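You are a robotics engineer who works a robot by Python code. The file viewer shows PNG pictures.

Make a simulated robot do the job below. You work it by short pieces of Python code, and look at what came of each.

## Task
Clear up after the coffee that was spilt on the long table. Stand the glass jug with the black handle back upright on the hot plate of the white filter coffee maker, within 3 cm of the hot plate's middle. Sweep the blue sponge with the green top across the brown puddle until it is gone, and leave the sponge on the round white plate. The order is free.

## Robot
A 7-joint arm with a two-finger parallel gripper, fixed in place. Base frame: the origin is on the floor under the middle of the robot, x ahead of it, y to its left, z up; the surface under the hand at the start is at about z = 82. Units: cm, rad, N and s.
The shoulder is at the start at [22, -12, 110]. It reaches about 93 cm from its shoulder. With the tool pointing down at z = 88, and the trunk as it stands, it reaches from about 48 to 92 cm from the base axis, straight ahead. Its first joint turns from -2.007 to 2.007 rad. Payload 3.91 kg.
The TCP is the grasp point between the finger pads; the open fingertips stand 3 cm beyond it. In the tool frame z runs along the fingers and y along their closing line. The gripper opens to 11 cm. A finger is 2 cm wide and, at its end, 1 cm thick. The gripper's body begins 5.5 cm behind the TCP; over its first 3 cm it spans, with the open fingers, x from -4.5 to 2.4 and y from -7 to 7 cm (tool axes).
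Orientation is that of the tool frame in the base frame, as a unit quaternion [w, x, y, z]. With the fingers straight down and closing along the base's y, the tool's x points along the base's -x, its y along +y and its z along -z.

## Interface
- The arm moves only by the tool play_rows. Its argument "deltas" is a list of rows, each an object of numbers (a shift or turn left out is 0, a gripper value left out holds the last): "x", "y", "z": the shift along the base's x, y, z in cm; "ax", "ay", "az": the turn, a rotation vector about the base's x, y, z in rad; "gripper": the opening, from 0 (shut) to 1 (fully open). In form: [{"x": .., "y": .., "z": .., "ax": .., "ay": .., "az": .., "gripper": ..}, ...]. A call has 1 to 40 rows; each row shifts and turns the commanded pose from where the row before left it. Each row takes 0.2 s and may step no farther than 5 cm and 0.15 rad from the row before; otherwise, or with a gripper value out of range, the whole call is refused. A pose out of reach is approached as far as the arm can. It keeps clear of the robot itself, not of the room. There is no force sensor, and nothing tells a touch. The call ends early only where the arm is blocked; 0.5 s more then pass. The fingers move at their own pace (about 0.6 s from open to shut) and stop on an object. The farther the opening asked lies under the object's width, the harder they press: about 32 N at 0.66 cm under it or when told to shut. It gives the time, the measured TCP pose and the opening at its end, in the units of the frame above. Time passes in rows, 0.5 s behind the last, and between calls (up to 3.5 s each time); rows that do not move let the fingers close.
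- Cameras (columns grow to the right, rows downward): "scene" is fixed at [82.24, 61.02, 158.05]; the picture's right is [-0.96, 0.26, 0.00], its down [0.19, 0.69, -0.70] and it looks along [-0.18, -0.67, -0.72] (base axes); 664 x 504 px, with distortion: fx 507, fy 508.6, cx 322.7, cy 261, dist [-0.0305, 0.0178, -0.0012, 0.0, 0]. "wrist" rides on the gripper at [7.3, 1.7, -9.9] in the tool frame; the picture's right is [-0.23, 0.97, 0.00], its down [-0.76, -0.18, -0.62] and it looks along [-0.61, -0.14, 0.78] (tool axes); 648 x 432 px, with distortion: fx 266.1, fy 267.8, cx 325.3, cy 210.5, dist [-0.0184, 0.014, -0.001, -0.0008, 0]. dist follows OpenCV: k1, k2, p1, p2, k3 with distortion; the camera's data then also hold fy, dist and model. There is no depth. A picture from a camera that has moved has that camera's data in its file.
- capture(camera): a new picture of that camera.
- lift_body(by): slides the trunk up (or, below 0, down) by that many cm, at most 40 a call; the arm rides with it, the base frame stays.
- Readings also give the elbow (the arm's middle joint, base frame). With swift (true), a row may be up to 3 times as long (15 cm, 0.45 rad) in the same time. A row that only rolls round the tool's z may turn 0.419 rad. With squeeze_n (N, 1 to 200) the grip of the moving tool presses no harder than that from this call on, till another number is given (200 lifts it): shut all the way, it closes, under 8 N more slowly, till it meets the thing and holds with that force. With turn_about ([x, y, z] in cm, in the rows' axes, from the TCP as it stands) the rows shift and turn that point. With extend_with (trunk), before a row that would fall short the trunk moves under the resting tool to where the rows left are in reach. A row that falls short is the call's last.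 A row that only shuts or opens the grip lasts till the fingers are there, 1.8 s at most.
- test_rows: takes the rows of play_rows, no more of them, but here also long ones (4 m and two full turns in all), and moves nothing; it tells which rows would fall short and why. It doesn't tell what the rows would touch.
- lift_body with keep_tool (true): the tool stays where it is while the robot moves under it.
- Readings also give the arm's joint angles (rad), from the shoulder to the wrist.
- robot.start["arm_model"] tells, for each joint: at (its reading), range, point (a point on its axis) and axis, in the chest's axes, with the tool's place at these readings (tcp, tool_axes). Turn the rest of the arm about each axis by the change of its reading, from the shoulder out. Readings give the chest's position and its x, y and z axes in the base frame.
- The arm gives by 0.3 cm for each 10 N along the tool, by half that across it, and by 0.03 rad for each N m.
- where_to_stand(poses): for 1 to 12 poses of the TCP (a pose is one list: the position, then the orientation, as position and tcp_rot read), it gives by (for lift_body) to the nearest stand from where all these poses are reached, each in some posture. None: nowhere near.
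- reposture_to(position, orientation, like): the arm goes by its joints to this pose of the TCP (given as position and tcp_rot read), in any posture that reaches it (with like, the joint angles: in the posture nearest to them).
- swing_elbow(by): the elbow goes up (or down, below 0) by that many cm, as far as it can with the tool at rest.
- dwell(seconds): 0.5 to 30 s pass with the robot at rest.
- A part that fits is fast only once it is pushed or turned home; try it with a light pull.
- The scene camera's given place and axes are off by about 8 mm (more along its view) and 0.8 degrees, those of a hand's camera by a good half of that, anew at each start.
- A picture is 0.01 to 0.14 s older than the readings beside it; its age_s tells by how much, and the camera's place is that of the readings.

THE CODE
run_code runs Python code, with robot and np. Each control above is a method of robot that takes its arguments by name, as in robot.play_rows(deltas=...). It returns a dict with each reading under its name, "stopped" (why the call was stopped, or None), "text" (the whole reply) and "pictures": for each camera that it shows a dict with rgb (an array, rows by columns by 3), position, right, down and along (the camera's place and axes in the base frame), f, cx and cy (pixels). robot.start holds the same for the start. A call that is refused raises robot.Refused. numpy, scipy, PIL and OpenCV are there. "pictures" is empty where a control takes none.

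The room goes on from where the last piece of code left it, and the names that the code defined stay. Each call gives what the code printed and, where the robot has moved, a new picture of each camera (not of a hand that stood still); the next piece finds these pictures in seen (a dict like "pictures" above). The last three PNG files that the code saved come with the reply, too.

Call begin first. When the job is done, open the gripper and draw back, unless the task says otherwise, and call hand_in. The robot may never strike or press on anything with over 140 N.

Request:
begin()

```text
The code runs in /workdir/runs/start0.
t: 0.0
position: [57.52, -33.88, 112.83]
tcp_rot: [-0.002, 0.0, 1.0, 0.0]
grip_width: 11.02
joint angles: [0.305, 0.18, -0.279, 1.916, 0.056, 1.054, -0.607]
elbow: [31.38, -15.9, 146.78]
trunk travel left (down, up): [-67.5, 31.5]
chest position: [22.09, -0.0, 109.8]
chest axes: [[1.0, 0.0, -0.0008], [0.0, 1.0, 0.0007], [0.0008, -0.0007, 1.0]]
at 0 s; pictures: scene, wrist
```

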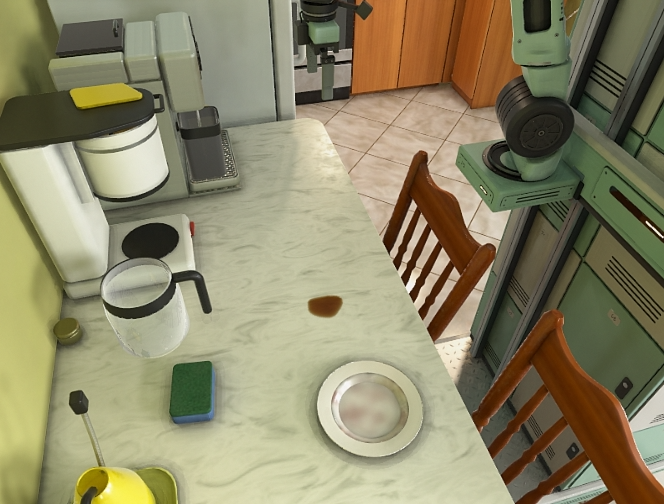

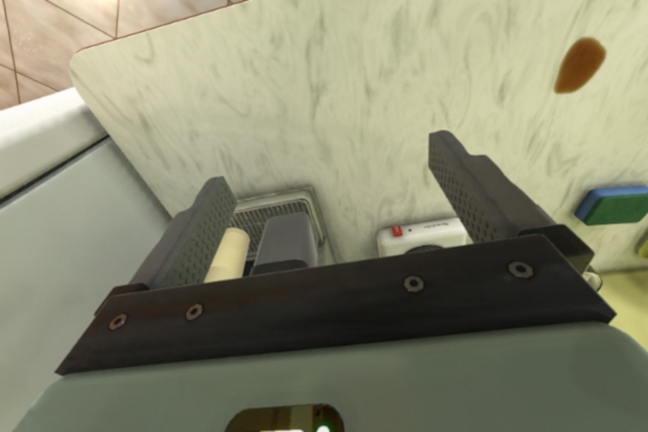

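```python
import pprint
for k,v in robot.start.items():
    if k!='pictures': print(k, v if k!='arm_model' else pprint.pformat(v))
for c,p in robot.start['pictures'].items():
    print(c,{k:v for k,v in p.items() if k!='rgb'})
from PIL import Image
import cv2
def sv(rgb,name,box=None,s=2):
    im=Image.fromarray(np.asarray(rgb).astype(np.uint8))
    if box: im=im.crop(box)
    im=im.resize((int(im.width*s),int(im.height*s)),Image.LANCZOS); im.save(name)
S0=robot.start['pictures']['scene']; W0=robot.start['pictures']['wrist']
sv(S0['rgb'],'a.png',(0,60,260,380),4)
sv(S0['rgb'],'b.png',None,2)
```

```text
stopped None
text t: 0.0
position: [57.52, -33.88, 112.83]
tcp_rot: [-0.002, 0.0, 1.0, 0.0]
grip_width: 11.02
joint angles: [0.305, 0.18, -0.279, 1.916, 0.056, 1.054, -0.607]
elbow: [31.38, -15.9, 146.78]
trunk travel left (down, up): [-67.5, 31.5]
chest position: [22.09, -0.0, 109.8]
chest axes: [[1.0, 0.0, -0.0008], [0.0, 1.0, 0.0007], [0.0008, -0.0007, 1.0]]
t 0.0
position [57.52, -33.88, 112.83]
tcp_rot [-0.002, 0.0, 1.0, 0.0]
grip_width 11.02
joint angles [0.305, 0.18, -0.279, 1.916, 0.056, 1.054, -0.607]
elbow [31.38, -15.9, 146.78]
trunk travel left (down, up) [-67.5, 31.5]
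chest position [22.09, -0.0, 109.8]
chest axes [[1.0, 0.0, -0.0008], [0.0, 1.0, 0.0007], [0.0008, -0.0007, 1.0]]
arm_model {'at': [0.30456, 0.17925, -0.2789, 1.9155, 0.0562, 1.05435, -0.60685],
 'axis': [[0.0008, -0.0007, -1.0],
          [0.3, 0.954, -0.0005],
          [0.1693, -0.0527, 0.9842],
          [0.5468, 0.8358, -0.0493],
          [0.7145, -0.4965, -0.4929],
          [0.5704, 0.8213, -0.0004],
          [0.0006, -0.0009, -1.0]],
 'point': [[-0.08, -11.93, -9.95],
           [-0.09, -11.92, 0.05],
           [1.85, -12.52, 11.31],
           [9.49, -16.01, 36.96],
           [18.89, -22.28, 34.92],
           [35.33, -33.7, 23.58],
           [35.33, -33.71, 16.58]],
 'range': [[-1.95477, 1.95477],
           [-0.31416, 2.70526],
           [-2.56563, 2.56563],
           [0.03491, 2.56563],
           [-2.86234, 2.86234],
           [-2.00713, 2.00713],
           [-3.00197, 3.00197]],
 'slides': [False, False, False, False, False, False, False],
 'tcp': [35.34, -33.72, 3.08],
 'tool_axes': [[-1.0, 0.0002, -0.0006],
               [0.0002, 1.0, -0.0009],
               [0.0006, -0.0009, -1.0]]}
scene {'position': array([ 82.24,  61.02, 158.05]), 'right': array([-0.9648,  0.2629,  0.    ]), 'down': array([ 0.1889,  0.6933, -0.6954]), 'along': array([-0.1828, -0.6709, -0.7186]), 'f': 507.0, 'cx': 322.7, 'cy': 261.0, 'fy': 508.6, 'dist': array([-0.0305,  0.0178, -0.0012,  0.    ,  0.    ]), 'model': 'radial', 'age_s': 0.108}
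wrist {'position': array([ 50.2, -32.2, 122.7]), 'right': array([ 2.263e-01,  9.741e-01, -5.000e-04]), 'down': array([ 0.762 , -0.1766,  0.623 ]), 'along': array([ 0.6069, -0.1413, -0.7822]), 'f': 266.1, 'cx': 325.3, 'cy': 210.5, 'fy': 267.8, 'dist': array([-0.0184,  0.014 , -0.001 , -0.0008,  0.    ]), 'model': 'radial', 'age_s': 0.104}
at 0 s; pictures: a.png, b.png
```

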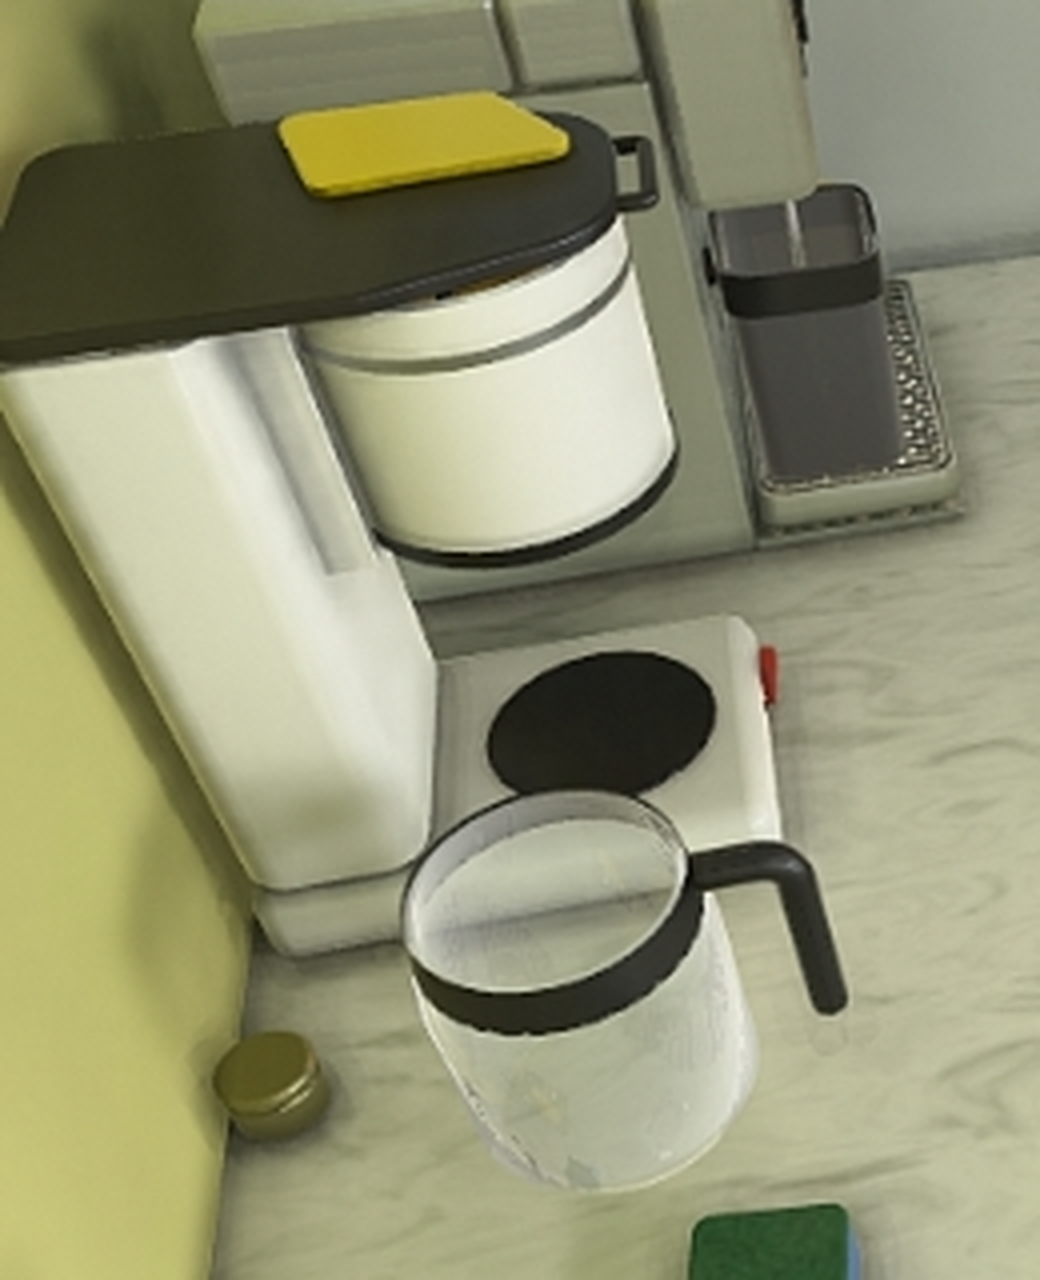

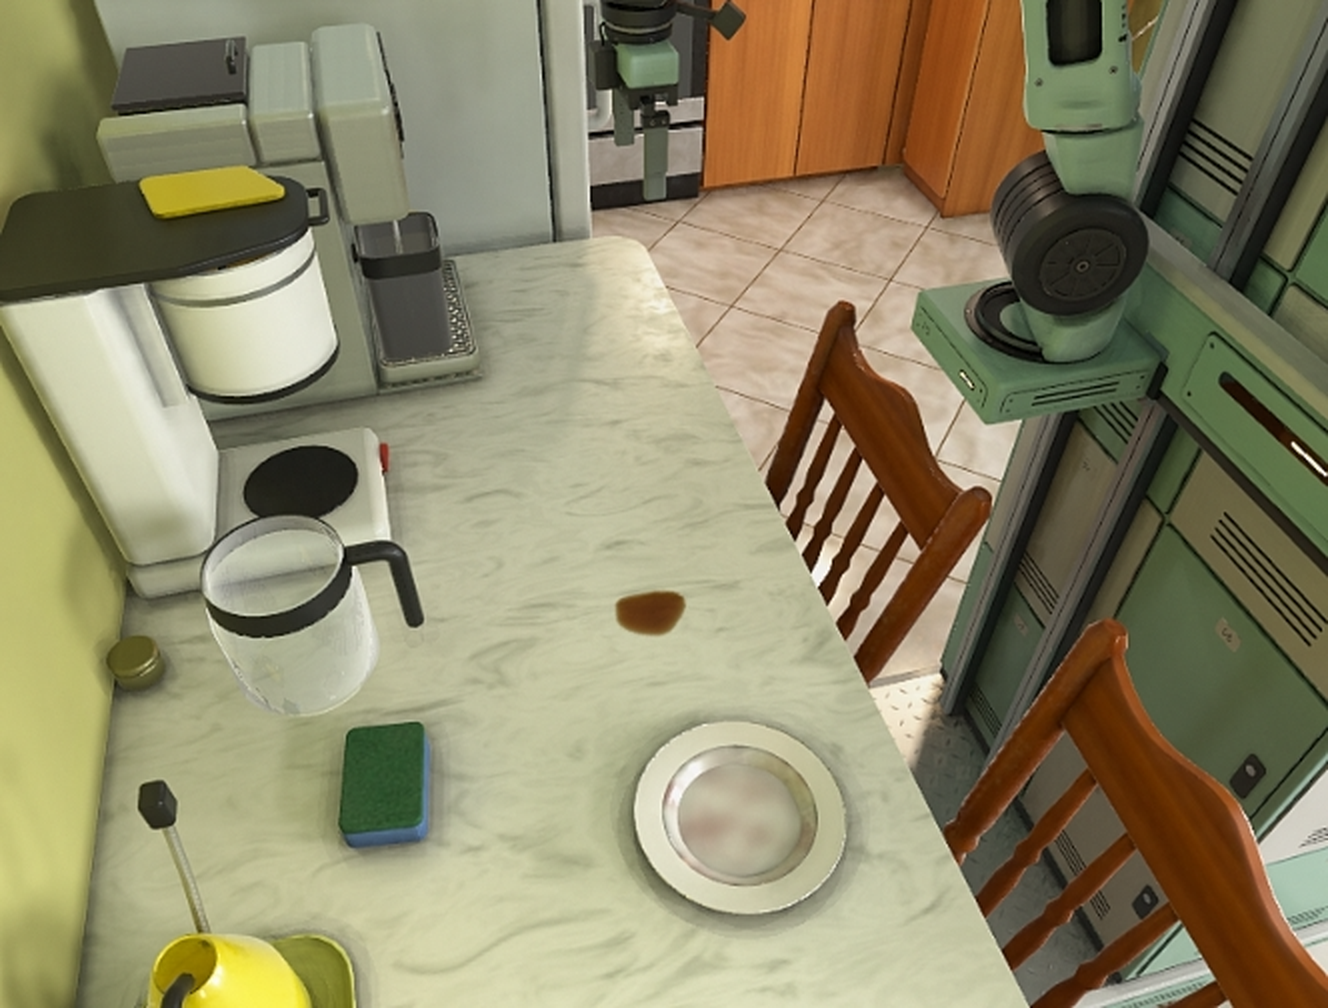

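```python
from scipy.spatial.transform import Rotation as R
def K(p): return np.array([[p['f'],0,p['cx']],[0,p['fy'],p['cy']],[0,0,1.]])
def ray(p,u,v):
    x=cv2.undistortPoints(np.array([[[u,v]]],float),K(p),np.array(p['dist'],float))[0,0]
    d=x[0]*np.array(p['right'])+x[1]*np.array(p['down'])+np.array(p['along'])
    return np.array(p['position'],float),d/np.linalg.norm(d)
def onz(p,u,v,z):
    o,d=ray(p,u,v); return o+d*(z-o[2])/d[2]
def proj(p,X):
    X=np.atleast_2d(np.array(X,float))-np.array(p['position'])
    M=np.array([p['right'],p['down'],p['along']])
    c=X@M.T
    return cv2.projectPoints(c,np.zeros(3),np.zeros(3),K(p),np.array(p['dist'],float))[0][:,0]
def tri(obs):
    A=np.zeros((3,3));b=np.zeros(3)
    for p,u,v in obs:
        o,d=ray(p,u,v);M=np.eye(3)-np.outer(d,d);A+=M;b+=M@o
    X=np.linalg.solve(A,b)
    return X,[np.round(proj(p,X)[0]-[u,v],1) for p,u,v in obs]
np.set_printoptions(precision=2,suppress=True)
for n,(u,v,z) in dict(puddle=(325,306,82),sponge=(192,390,85),plate=(370,408,84),jugb=(152,330,82),hot=(150,241,86),corner=(322,121,82),edge=(507,503,82),edge2=(420,320,82),wall=(42,495,82),wall2=(60,310,82)).items():
    print(n,onz(S0,u,v,z))
print(tri([(S0,325,306),(W0,581,65)]))
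print(tri([(S0,192,229),(W0,397,231)]))
print(onz(W0,581,65,82),onz(W0,72,55,82),onz(W0,245,2,82))
```

```text
puddle [65.62  1.72 82.  ]
sponge [91.63 15.17 85.  ]
plate [64.67 25.2  84.  ]
jugb [98.05 -1.17 82.  ]
hot [ 96.78 -21.11  86.  ]
corner [ 48.54 -63.43  82.  ]
edge [50.02 43.63 82.  ]
edge2 [49.3   9.68 82.  ]
wall [114.77  24.94  82.  ]
wall2 [115.05 -10.61  82.  ]
(array([65.44,  0.99, 81.07]), [array([-0.1,  0. ]), array([ 0.1, -0.1])])
(array([ 88.61, -26.22,  83.27]), [array([-1.8, -1.3]), array([ 0.7, -2.2])])
[65.13  0.24 82.  ] [ 48.46 -66.56  82.  ] [ 48.38 -41.76  82.  ]
at 0 s; pictures: none, as the robot has not moved
```

```python
def q2R(q): return R.from_quat([q[1],q[2],q[3],q[0]])
def R2q(r):
    q=r.as_quat(); return [q[3],q[0],q[1],q[2]]
cur={'p':np.array(robot.start['position'],float),'R':q2R([0,0,1,0])}
cur['R']=q2R(robot.start['tcp_rot'])
last=robot.start
DOWN=q2R([0,0,1,0])
def ori(yaw=0,pitch=0):
    # pitch: 0 down, 90deg fingers toward +x ; yaw about base z
    return R.from_euler('z',yaw,degrees=True)*R.from_euler('y',-pitch,degrees=True)*DOWN
def mkrows(p0,R0,p1,R1,step=3.0,astep=0.12,g=None):
    dp=np.array(p1,float)-p0; rv=(R1*R0.inv()).as_rotvec()
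    n=int(max(1,np.ceil(np.linalg.norm(dp)/step),np.ceil(np.linalg.norm(rv)/astep)))
    rows=[]
    for i in range(n):
        r=dict(x=dp[0]/n,y=dp[1]/n,z=dp[2]/n,ax=rv[0]/n,ay=rv[1]/n,az=rv[2]/n)
        r={k:float(v) for k,v in r.items()}
        if g is not None: r['gripper']=g
        rows.append(r)
    return rows
def show(r):
    print('t',r['t'],'pos',r['position'],'rot',r['tcp_rot'],'w',r['grip_width'],'stopped',r['stopped'],'j',r.get('joint angles'),'elbow',r.get('elbow'))
def move(p,Rt=None,step=3.0,astep=0.12,g=None,quiet=False,**kw):
    global last
    if Rt is None: Rt=cur['R']
    rows=mkrows(cur['p'],cur['R'],p,Rt,step,astep,g)
    for i in range(0,len(rows),40):
        r=robot.play_rows(deltas=rows[i:i+40],**kw); last=r
        if r['stopped']:
            print('STOPPED',r['text']); cur['p']=np.array(r['position'],float); cur['R']=q2R(r['tcp_rot']); return r
    cur['p']=np.array(p,float); cur['R']=Rt
    if not quiet: show(r)
    return r
def test(p,Rt=None):
    if Rt is None: Rt=cur['R']
    print(robot.test_rows(deltas=mkrows(cur['p'],cur['R'],p,Rt,5,0.15)[:40])['text'])
def cap(c): return robot.capture(camera=c)['pictures'][c]
r=move([70,-5,113],ori(0,0))
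print(r['text'])
```

```text
t 3.5 pos [69.86, -4.77, 113.43] rot [-0.002, 0.0, 1.0, 0.001] w 11.02 stopped None j [-0.175, 0.333, -0.03, 1.674, 0.012, 1.136, 0.141] elbow [37.85, -9.37, 145.08]
t: 3.5
position: [69.86, -4.77, 113.43]
tcp_rot: [-0.002, 0.0, 1.0, 0.001]
grip_width: 11.02
joint angles: [-0.175, 0.333, -0.03, 1.674, 0.012, 1.136, 0.141]
elbow: [37.85, -9.37, 145.08]
joints allow a turn about the tool's z of: [3.84, -4.014]
trunk travel left (down, up): [-67.5, 31.5]
chest position: [22.1, 0.04, 109.8]
chest axes: [[1.0, 0.0001, -0.0009], [-0.0001, 1.0, 0.0004], [0.0009, -0.0004, 1.0]]
at 3 s; pictures: scene, wrist
```

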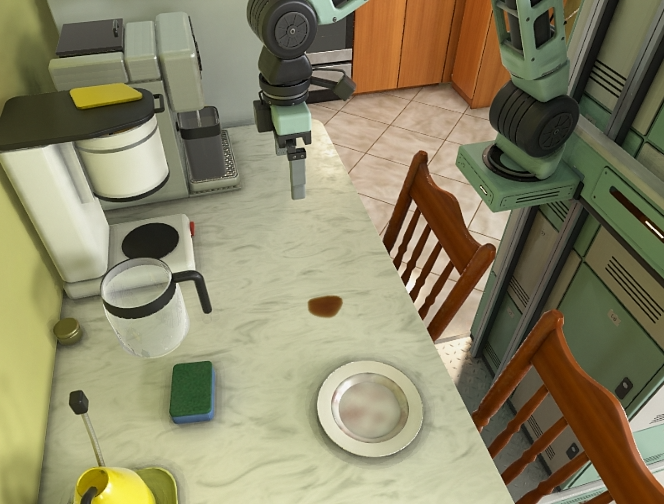

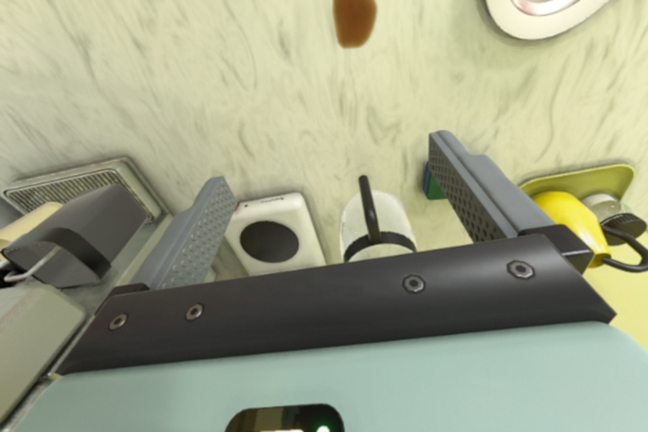

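```python
V={}
V['s0']=S0;V['w0']=W0;V['w1']=seen['wrist']
print({k:v for k,v in seen['wrist'].items() if k!='rgb'})
r=move([76,-8,108],ori(0,25))
```

```text
{'position': array([ 62.51,  -3.06, 123.26]), 'right': array([0.23, 0.97, 0.  ]), 'down': array([ 0.76, -0.18,  0.62]), 'along': array([ 0.6 , -0.14, -0.78]), 'f': 266.1, 'cx': 325.3, 'cy': 210.5, 'fy': 267.8, 'dist': array([-0.02,  0.01, -0.  , -0.  ,  0.  ]), 'model': 'radial', 'age_s': 0.118}
t 4.7 pos [76.08, -7.88, 108.1] rot [0.216, -0.001, 0.976, 0.002] w 11.02 stopped None j [-0.141, 0.344, -0.059, 1.888, -0.035, 0.475, 0.117] elbow [38.05, -9.91, 144.17]
at 5 s; pictures: scene, wrist
```

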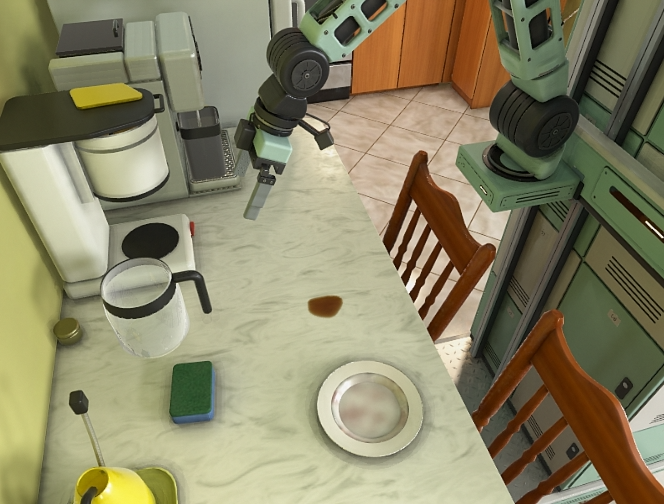

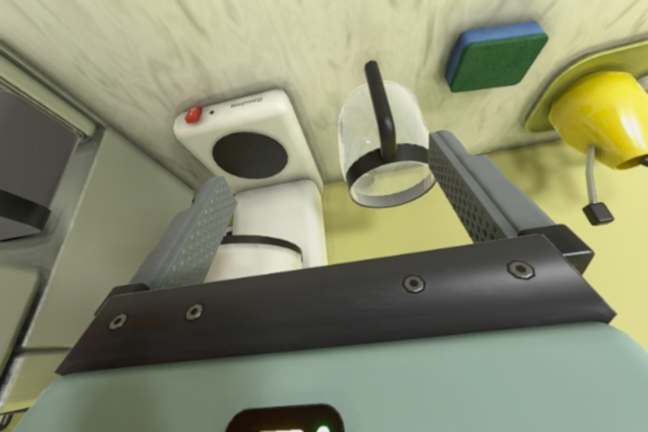

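```python
V['w2']=seen['wrist']
r=move([76,-20,100],ori(0,35)); V['w3']=cap('wrist')
r=move([76,0,100],ori(0,35)); V['w4']=cap('wrist')
def svr(p,name,s=2,box=None):
    sv(p['rgb'],name,box,s)
svr(V['w2'],'a.png');svr(V['w3'],'b.png');svr(V['w4'],'c.png')
```

```text
t 6.2 pos [75.74, -19.88, 100.07] rot [0.304, 0.0, 0.953, 0.002] w 11.02 stopped None j [0.407, 0.468, 0.267, 2.082, 0.049, -0.002, -0.253] elbow [41.31, -19.28, 142.62]
t 8.1 pos [76.02, 0.28, 100.24] rot [0.304, 0.001, 0.953, 0.001] w 11.02 stopped None j [-0.604, 0.504, -0.396, 2.039, 0.314, 0.038, 0.002] elbow [40.78, -1.17, 141.87]
at 8 s; pictures: scene, wrist, a.png, b.png, c.png
```

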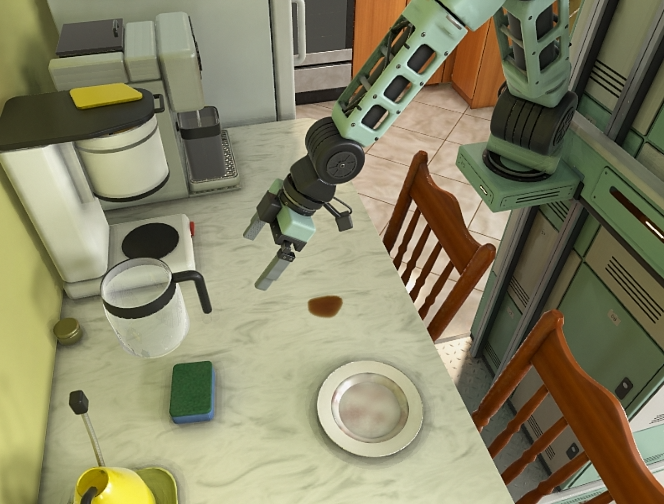

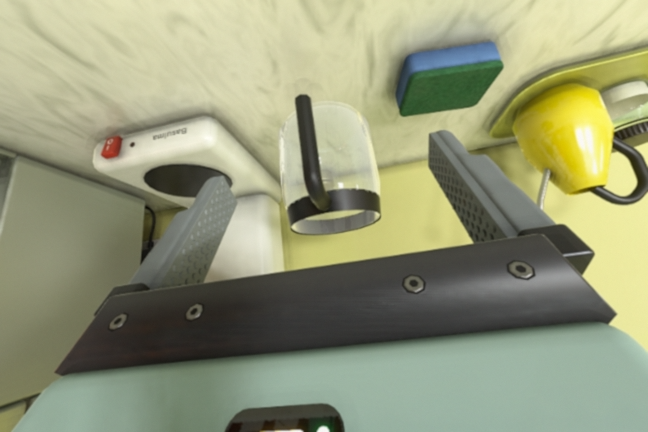

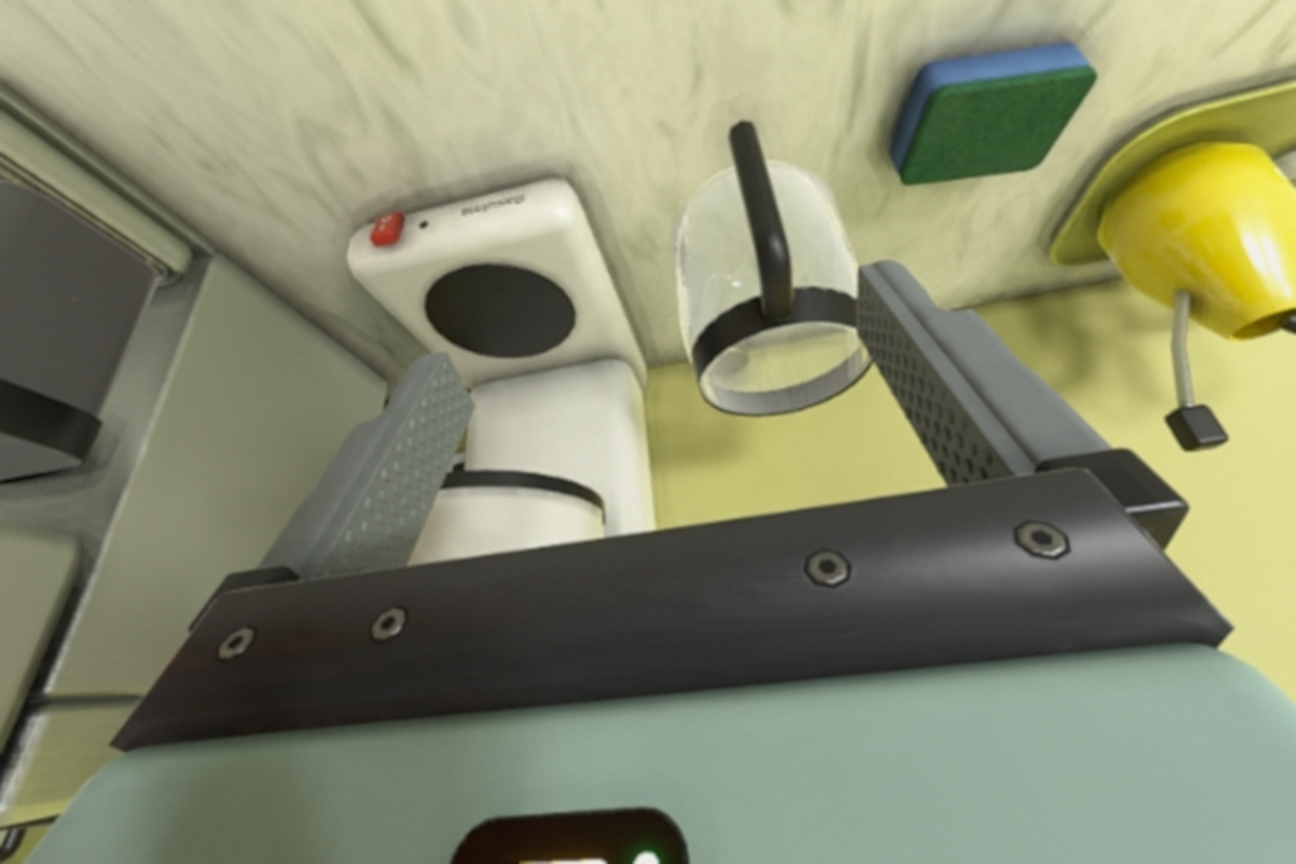

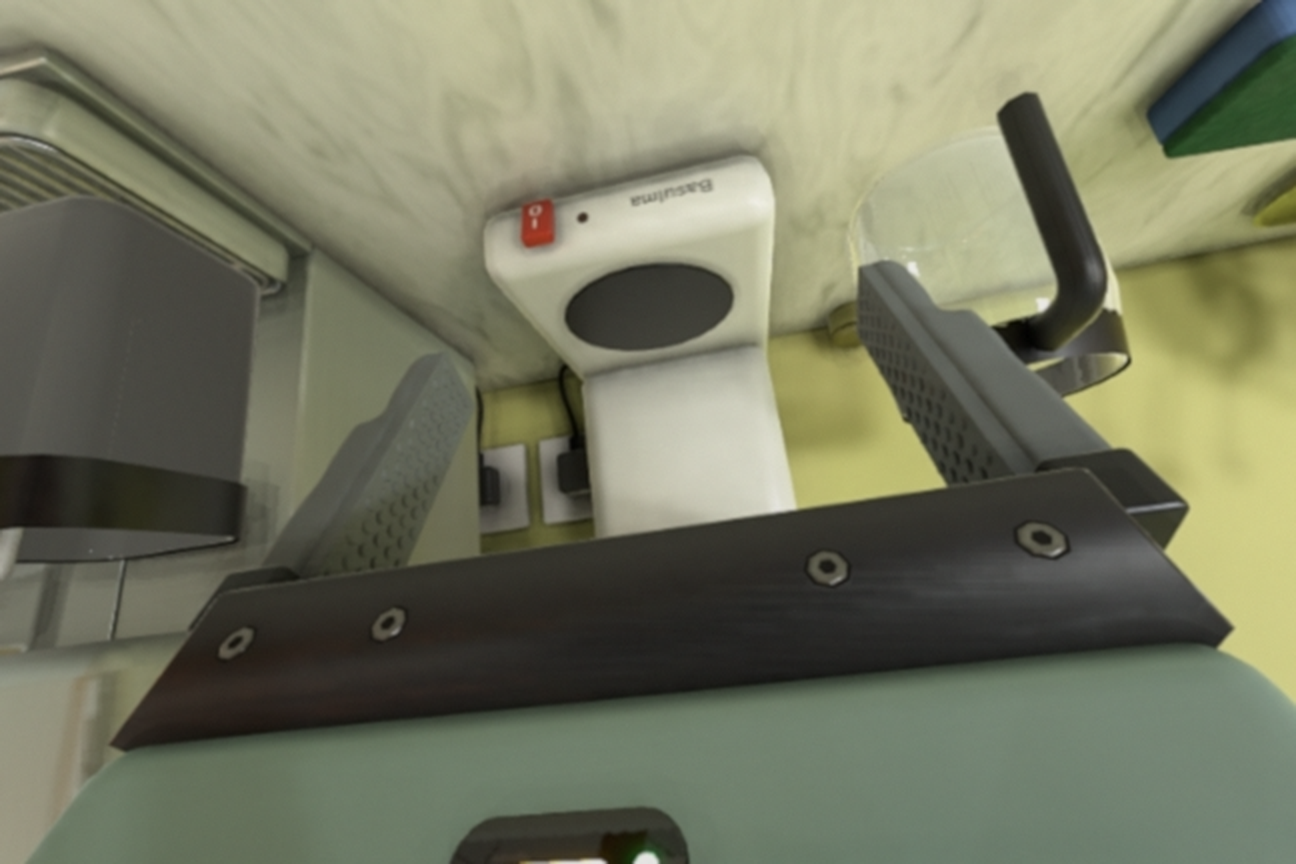

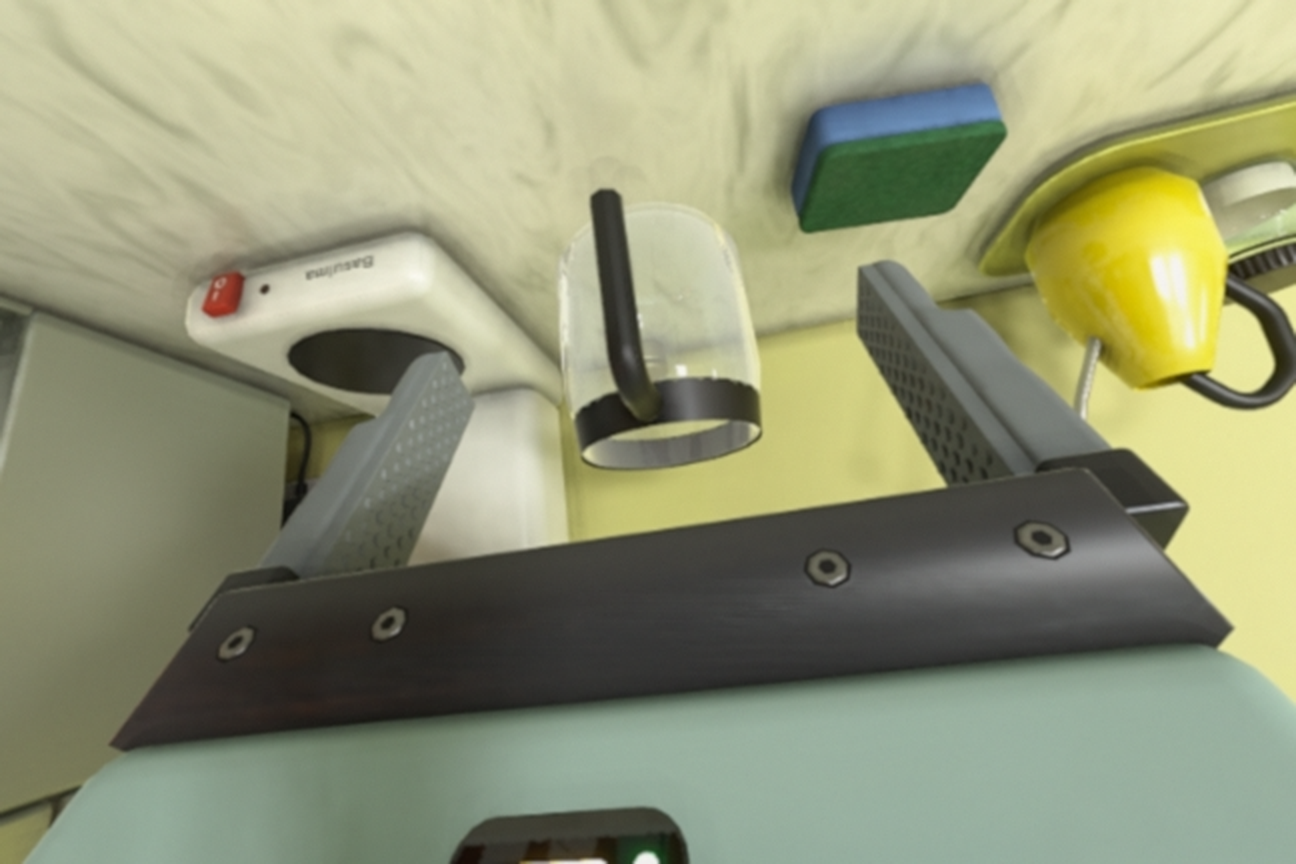

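```python
h=lambda u,v:(u/2-.25,v/2-.25)
def T(name,**o):
    obs=[]
    for k,(u,v) in o.items():
        if k=='s0': obs.append((V[k],u,v))
        else: obs.append((V[k],*h(u,v)))
    X,e=tri(obs); print(name,X,e); return X
s4=lambda u,v:(u/4-.375,v/4+60-.375)
T('tip',w2=(742,128),w3=(1020,103),w4=(606,195))
T('tip',w2=(742,128),w3=(1020,103),w4=(606,195),s0=s4(830,1003))
T('lamp',w2=(424,224),w3=(582,217),w4=(265,289))
T('hot',w2=(500,310),w3=(649,306),w4=(377,361))
T('hot',w2=(500,310),w3=(649,306),w4=(377,361),s0=s4(601,725))
T('attach',w2=(777,308),w3=(1043,335),w4=(645,408))
T('attach',w2=(777,308),w3=(1043,335),w4=(645,408),s0=s4(695,873))
T('knee',w2=(775,262),w3=(1083,282),w4=(627,362),s0=s4(790,860))
T('rimc',w2=(785,368),w4=(671,444),s0=s4(546,892))
T('sp far -y',w2=(905,183),w3=(1167,156),w4=(805,232))
T('sp near -y',w2=(933,90),w4=(825,147))
T('sp near +y',w2=(1097,68),w4=(1005,122))
T('sp far +y',w2=(1035,168),w4=(950,210))
```

```text
tip [86.91 -2.11 84.94] [array([-0.1,  0.7]), array([ 0.7, -2.7]), array([0.2, 1.5])]
tip [87.54 -1.85 84.2 ] [array([1.2, 1.1]), array([-2.1, -3.8]), array([ 3.4, -0.9]), array([-0.6, -2.2])]
lamp [ 88.51 -24.03  84.06] [array([-0.3,  0.3]), array([ 0. , -1.4]), array([0.6, 0.9])]
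hot [ 95.92 -21.95  86.28] [array([-0.3, -0.1]), array([-0. , -0.8]), array([0.5, 0.7])]
hot [ 96.81 -22.23  85.62] [array([0.8, 0.4]), array([-1.4, -1.6]), array([ 2.9, -0.8]), array([ 0.2, -2.1])]
attach [91.25 -2.24 95.04] [array([-1.2,  0.7]), array([ 1. , -0.7]), array([ 0.6, -0. ])]
attach [91.71 -1.97 94.63] [array([ 0.4, -0.1]), array([ 0.1, -2.9]), array([ 3.3, -2.8]), array([-1.6, -3.9])]
knee [87.87 -2.02 93.95] [array([-0.3, -4.3]), array([-0.4, -2.5]), array([3.5, 1.8]), array([-1.9, -2.4])]
rimc [97.63 -1.6  95.29] [array([-0.1, -0.2]), array([ 2.3, -3. ]), array([-1. , -2.9])]
sp far -y [93.92  8.62 85.08] [array([-0.6,  0.7]), array([ 0.9, -1.7]), array([0.3, 0.8])]
sp near -y [88.04  9.31 84.21] [array([-0.3, -0.1]), array([0.3, 0.2])]
sp near +y [89.03 18.36 84.62] [array([-1.4, -0.2]), array([1.4, 0.4])]
sp far +y [95.56 17.77 84.71] [array([-0.4, -0.1]), array([0.4, 0.1])]
at 8 s; pictures: none, as the robot has not moved
```

```python
res=0.15
xs=np.arange(48,116,res); ys=np.arange(-60,45,res)
def ortho(p,z=82,xs=xs,ys=ys,mask=True):
    X,Y=np.meshgrid(xs,ys)
    P=np.stack([X.ravel(),Y.ravel(),np.full(X.size,z)],1)
    c=(P-p['position'])@np.array([p['right'],p['down'],p['along']]).T
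    x=c[:,0]/c[:,2];y=c[:,1]/c[:,2];r2=x*x+y*y
    k1,k2,p1,p2,k3=p['dist']
    f=1+k1*r2+k2*r2*r2
    u=(x*f+2*p1*x*y+p2*(r2+2*x*x))*p['f']+p['cx']; v=(y*f+p1*(r2+2*y*y)+2*p2*x*y)*p['fy']+p['cy']
    bad=(c[:,2]<=0)|(r2>3); u[bad]=-10;v[bad]=-10
    u=u.reshape(X.shape).astype(np.float32);v=v.reshape(X.shape).astype(np.float32)
    im=cv2.remap(np.asarray(p['rgb']).astype(np.uint8),u,v,cv2.INTER_CUBIC)
    return im,u,v
O={k:ortho(p)[0] for k,p in V.items()}
Image.fromarray(np.hstack([O['s0'],O['w0'],O['w1']])).save('a.png')
Image.fromarray(np.hstack([O['w2'],O['w3'],O['w4']])).save('b.png')
```

```text
at 8 s; pictures: a.png, b.png
```

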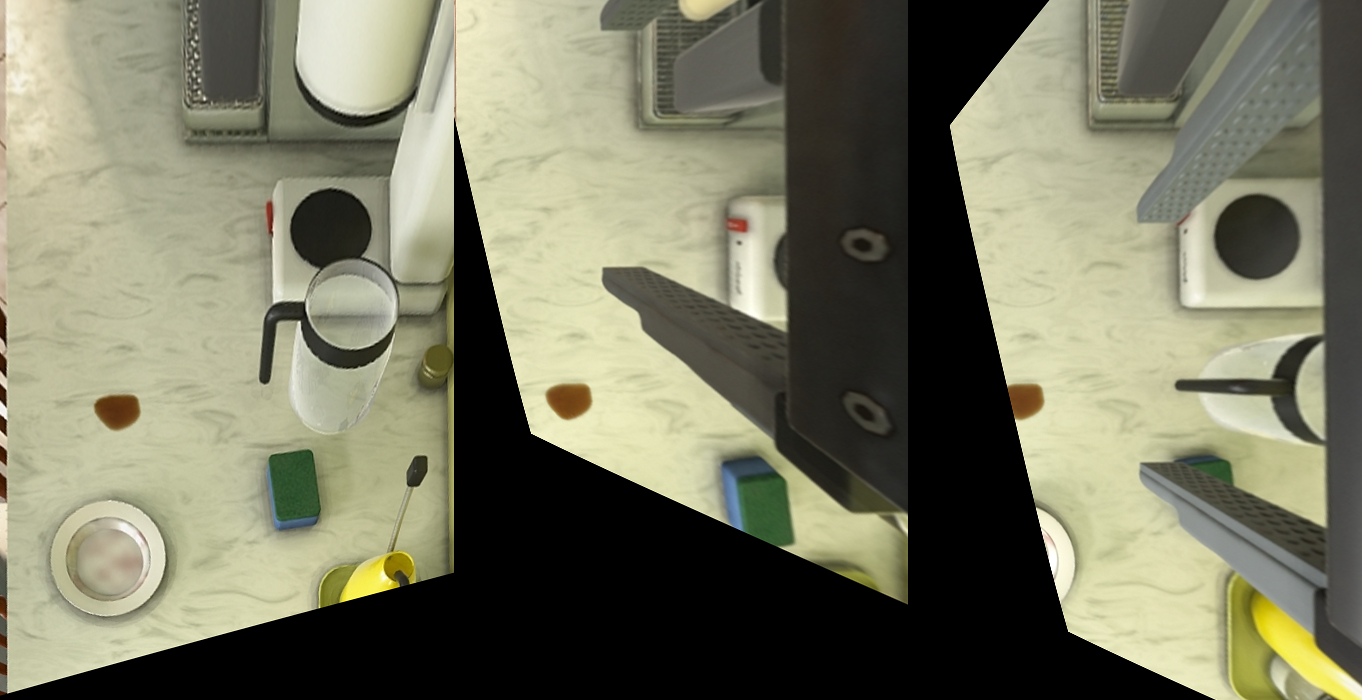

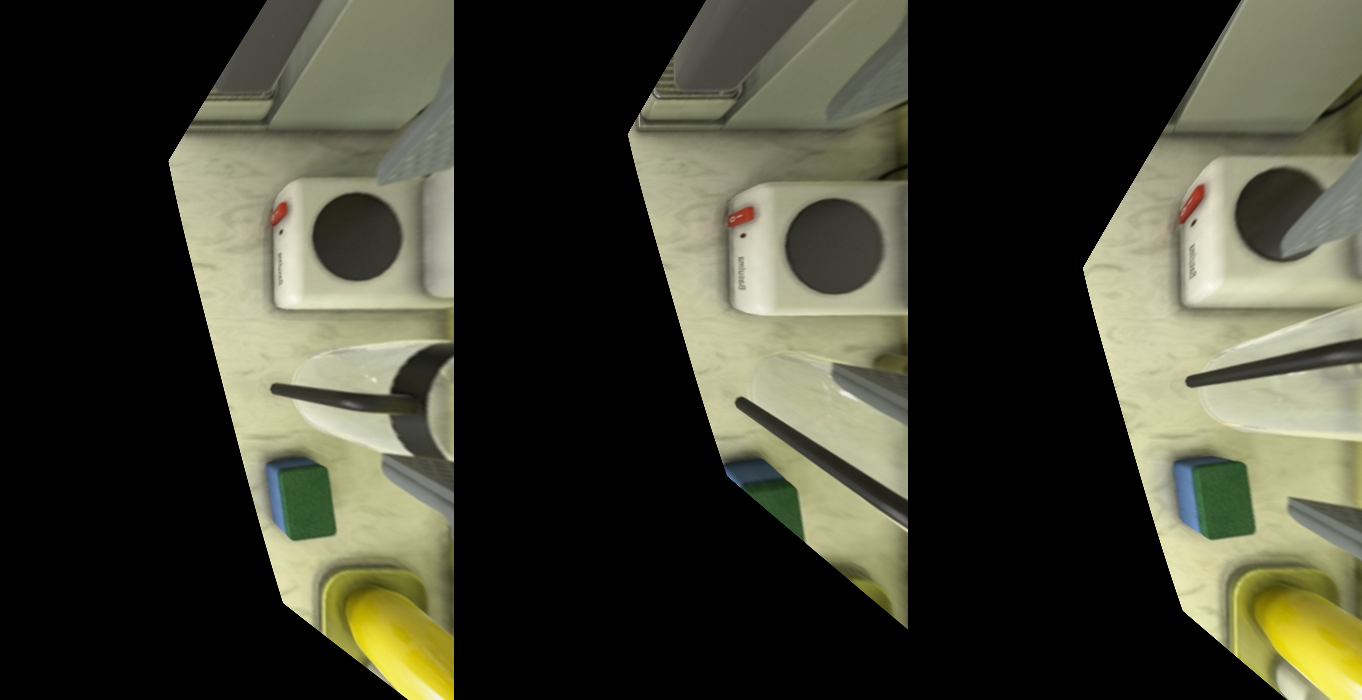

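```python
r=move([72,4,106],ori(0,-10)); V['w5']=cap('wrist')
r=move([70,8,104],ori(75,0)); V['w6']=cap('wrist')
r=move([68,-4,104],ori(-75,0)); V['w7']=cap('wrist')
r=move([66,2,98],ori(10,0)); V['w8']=cap('wrist')
O={k:ortho(p)[0] for k,p in V.items()}
Image.fromarray(np.hstack([O['w5'],O['w6'],O['w7'],O['w8']])).save('a.png')
svr(V['w6'],'b.png')
```

```text
t 10.1 pos [71.79, 3.97, 106.41] rot [-0.086, -0.001, 0.996, -0.001] w 11.02 stopped None j [-0.574, 0.614, -0.424, 1.499, 0.284, 1.258, 0.087] elbow [43.83, 0.35, 139.16]
t 12.7 pos [69.87, 8.03, 104.42] rot [0.001, -0.609, 0.793, -0.001] w 11.02 stopped None j [-0.497, 0.513, -0.136, 1.677, 0.082, 0.955, -0.977] elbow [41.8, -1.88, 141.47]
t 17.5 pos [67.83, -3.96, 104.32] rot [-0.001, 0.61, 0.792, -0.001] w 11.02 stopped None j [-0.78, 0.508, -0.791, 1.876, 0.442, 0.944, 1.096] elbow [38.67, 0.79, 141.9]
t 20.6 pos [66.01, 2.1, 98.43] rot [0.001, -0.087, 0.996, -0.001] w 11.02 stopped None j [-0.6, 0.504, -0.367, 1.946, 0.262, 0.731, -0.096] elbow [40.86, -1.11, 141.82]
at 21 s; pictures: scene, wrist, a.png, b.png
```

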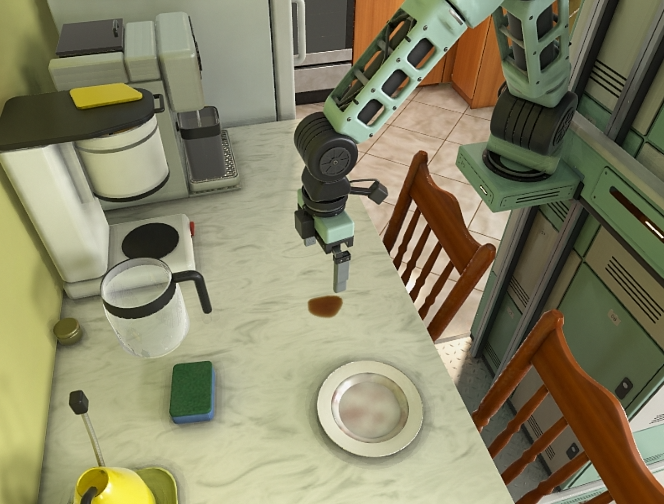

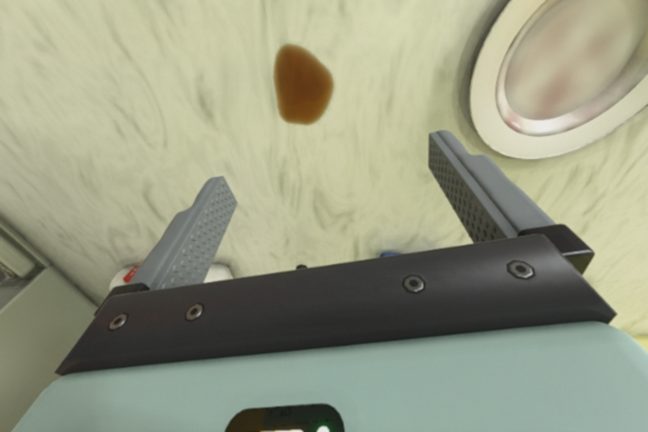

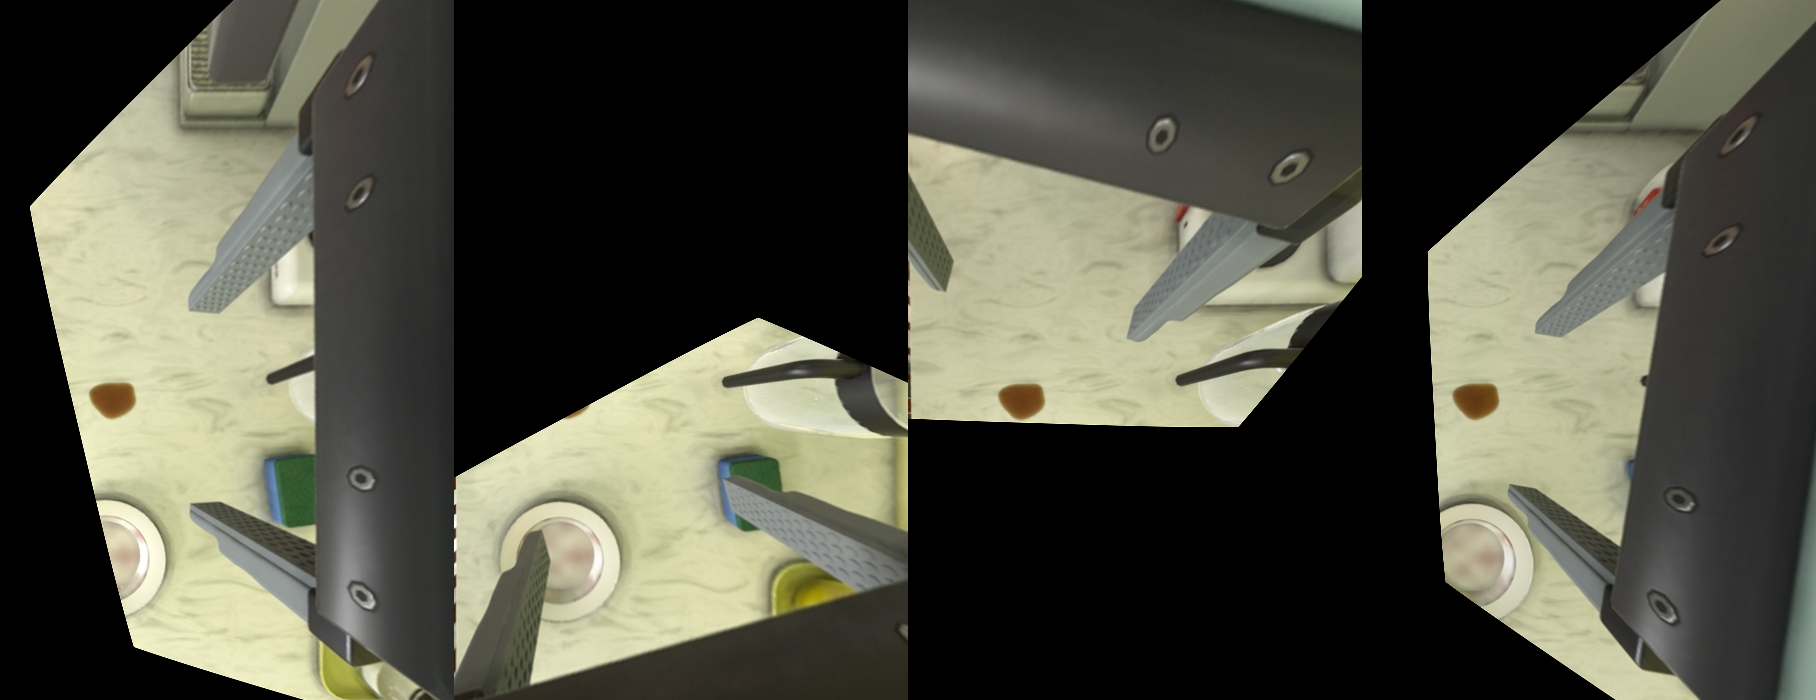

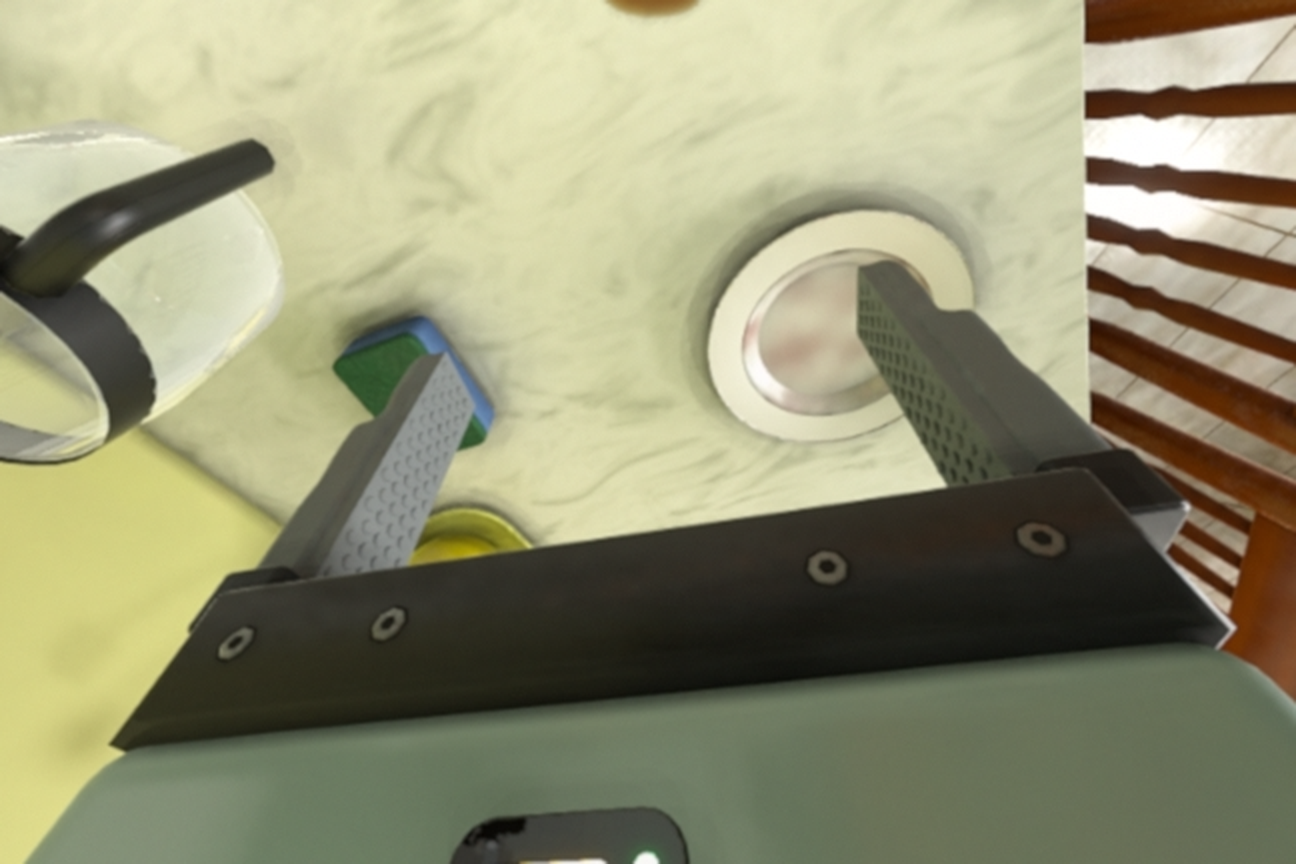

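```python
from scipy.optimize import least_squares
gm=np.ones((432,648),np.uint8)
cv2.fillPoly(gm,[np.array([(0,432),(45,370),(95,290),(125,275),(175,205),(205,170),(228,170),(243,200),(215,275),(465,235),(422,165),(422,125),(455,125),(495,150),(560,218),(600,245),(648,330),(648,432)])],0)
def hp(im):
    g=cv2.cvtColor(im,cv2.COLOR_RGB2GRAY).astype(np.float32)
    return cv2.GaussianBlur(g,(0,0),1.0)-cv2.GaussianBlur(g,(0,0),6)
X,Y=np.meshgrid(xs,ys)
tab=(X>50.5)&(X<86)&(Y>-38)&(Y<40)&(np.hypot(X-64.5,Y-24)>12)
D={}
for k,p in V.items():
    im,u,v=ortho(p)
    H,W=p['rgb'].shape[:2]
    m=(u>2)&(v>2)&(u<W-3)&(v<H-3)
    if k[0]=='w': m&=cv2.remap(gm,u,v,cv2.INTER_NEAREST)>0
    m&=tab
    D[k]=(hp(im),u,v,cv2.erode(m.astype(np.uint8),np.ones((7,7)))>0)
M=[];w=18;sr=16
keys=list(V)
for i,a in enumerate(keys):
  for b in keys[i+1:]:
    A,ua,va,ma=D[a];B,ub,vb,mb=D[b];n=0
    for yy in range(40,len(ys)-40,24):
      for xx in range(36,len(xs)-40,24):
        if not(ma[yy-w:yy+w+1,xx-w:xx+w+1].all() and mb[yy-w:yy+w+1,xx-w:xx+w+1].all()): continue
        c=cv2.matchTemplate(B[yy-w-sr:yy+w+sr+1,xx-w-sr:xx+w+sr+1],A[yy-w:yy+w+1,xx-w:xx+w+1],cv2.TM_CCOEFF_NORMED)
        _,mx,_,(lx,ly)=cv2.minMaxLoc(c)
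        if mx<0.75 or lx in(0,2*sr) or ly in(0,2*sr): continue
        dx=0.5*(c[ly,lx-1]-c[ly,lx+1])/(c[ly,lx-1]-2*mx+c[ly,lx+1]);dy=0.5*(c[ly-1,lx]-c[ly+1,lx])/(c[ly-1,lx]-2*mx+c[ly+1,lx])
        bx,by=xx+lx-sr+dx,yy+ly-sr+dy
        g=lambda I:float(cv2.getRectSubPix(I,(1,1),(float(bx),float(by)))[0,0])
        M.append((a,b,ua[yy,xx],va[yy,xx],g(ub),g(vb)));n+=1
print(len(M))
def nrm(p,uv): 
    x=cv2.undistortPoints(np.array(uv,float).reshape(-1,1,2),K(p),np.array(p['dist'],float))[:,0]
    return np.c_[x,np.ones(len(x))]
def corr(p,c,n=np.zeros(6)):
    Mx=np.array([p['right'],p['down'],p['along']]).T
    q=dict(p); q['position']=p['position']+Mx@c[:3]+n[:3]
    M2=R.from_rotvec(n[3:]).as_matrix()@Mx@R.from_rotvec(c[3:]).as_matrix()
    q['right'],q['down'],q['along']=M2.T
    return q
pairs={}
for m in M: pairs.setdefault(m[:2],[]).append(m[2:])
pairs={k:(nrm(V[k[0]],np.array(v)[:,:2]),nrm(V[k[1]],np.array(v)[:,2:])) for k,v in pairs.items()}
wk=[k for k in keys if k[0]=='w']
def cams(x):
    C={'s0':corr(V['s0'],x[6:12])}
    for i,k in enumerate(wk): C[k]=corr(V[k],x[:6],x[13+6*i:19+6*i])
    return C
def hit(p,n,z):
    d=n@np.array([p['right'],p['down'],p['along']]); return p['position'][:2]+d[:,:2]*((z-p['position'][2])/d[:,2:3])
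def f(x):
    C=cams(x);r=[]
    for (a,b),(na,nb) in pairs.items():
        e=((hit(C[a],na,x[12])-hit(C[b],nb,x[12]))/0.06).ravel()
        r.append(np.sign(e)*np.sqrt(2*np.log1p(e*e/2)*1.0))
    r+= [x[:3]/0.3,x[3:6]/0.006,x[6:9]/0.6,x[9:12]/0.01,(x[13:].reshape(-1,6)/[.12,.12,.12,.002,.002,.002]).ravel()]
    return np.concatenate(r)
x0=np.zeros(13+6*len(wk));x0[12]=82
sol=least_squares(f,x0,x_scale='jac')
x=sol.x;np.set_printoptions(precision=3)
print(x[:6],x[6:12],x[12],np.sqrt(np.mean(sol.fun**2)));print(x[13:].reshape(-1,6))
print(np.sqrt(np.diag(np.linalg.inv(sol.jac.T@sol.jac)))[:13])
C=cams(x);CW=x[:6].copy();CS=x[6:12].copy();ZT=x[12]
```

```text
688
[ 0.097  0.144 -0.151 -0.002  0.002 -0.008] [ 0.284 -0.43   0.591  0.01  -0.003 -0.007] 82.1353624440528 0.43442088914802357
[[-0.028  0.005 -0.021 -0.     0.    -0.002]
 [ 0.082 -0.004 -0.061 -0.    -0.     0.   ]
 [-0.026 -0.045 -0.004 -0.     0.    -0.   ]
 [-0.043  0.014  0.034 -0.001  0.     0.001]
 [ 0.002 -0.015  0.053 -0.001 -0.    -0.   ]
 [ 0.042  0.069 -0.035  0.001 -0.     0.   ]
 [ 0.017  0.026 -0.008 -0.     0.    -0.002]
 [ 0.046  0.045  0.03  -0.001 -0.     0.006]
 [-0.073 -0.07   0.018 -0.     0.001 -0.002]]
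[0.078 0.115 0.118 0.001 0.002 0.002 0.179 0.14  0.254 0.001 0.002 0.002
 0.175]
at 21 s; pictures: none, as the robot has not moved
```

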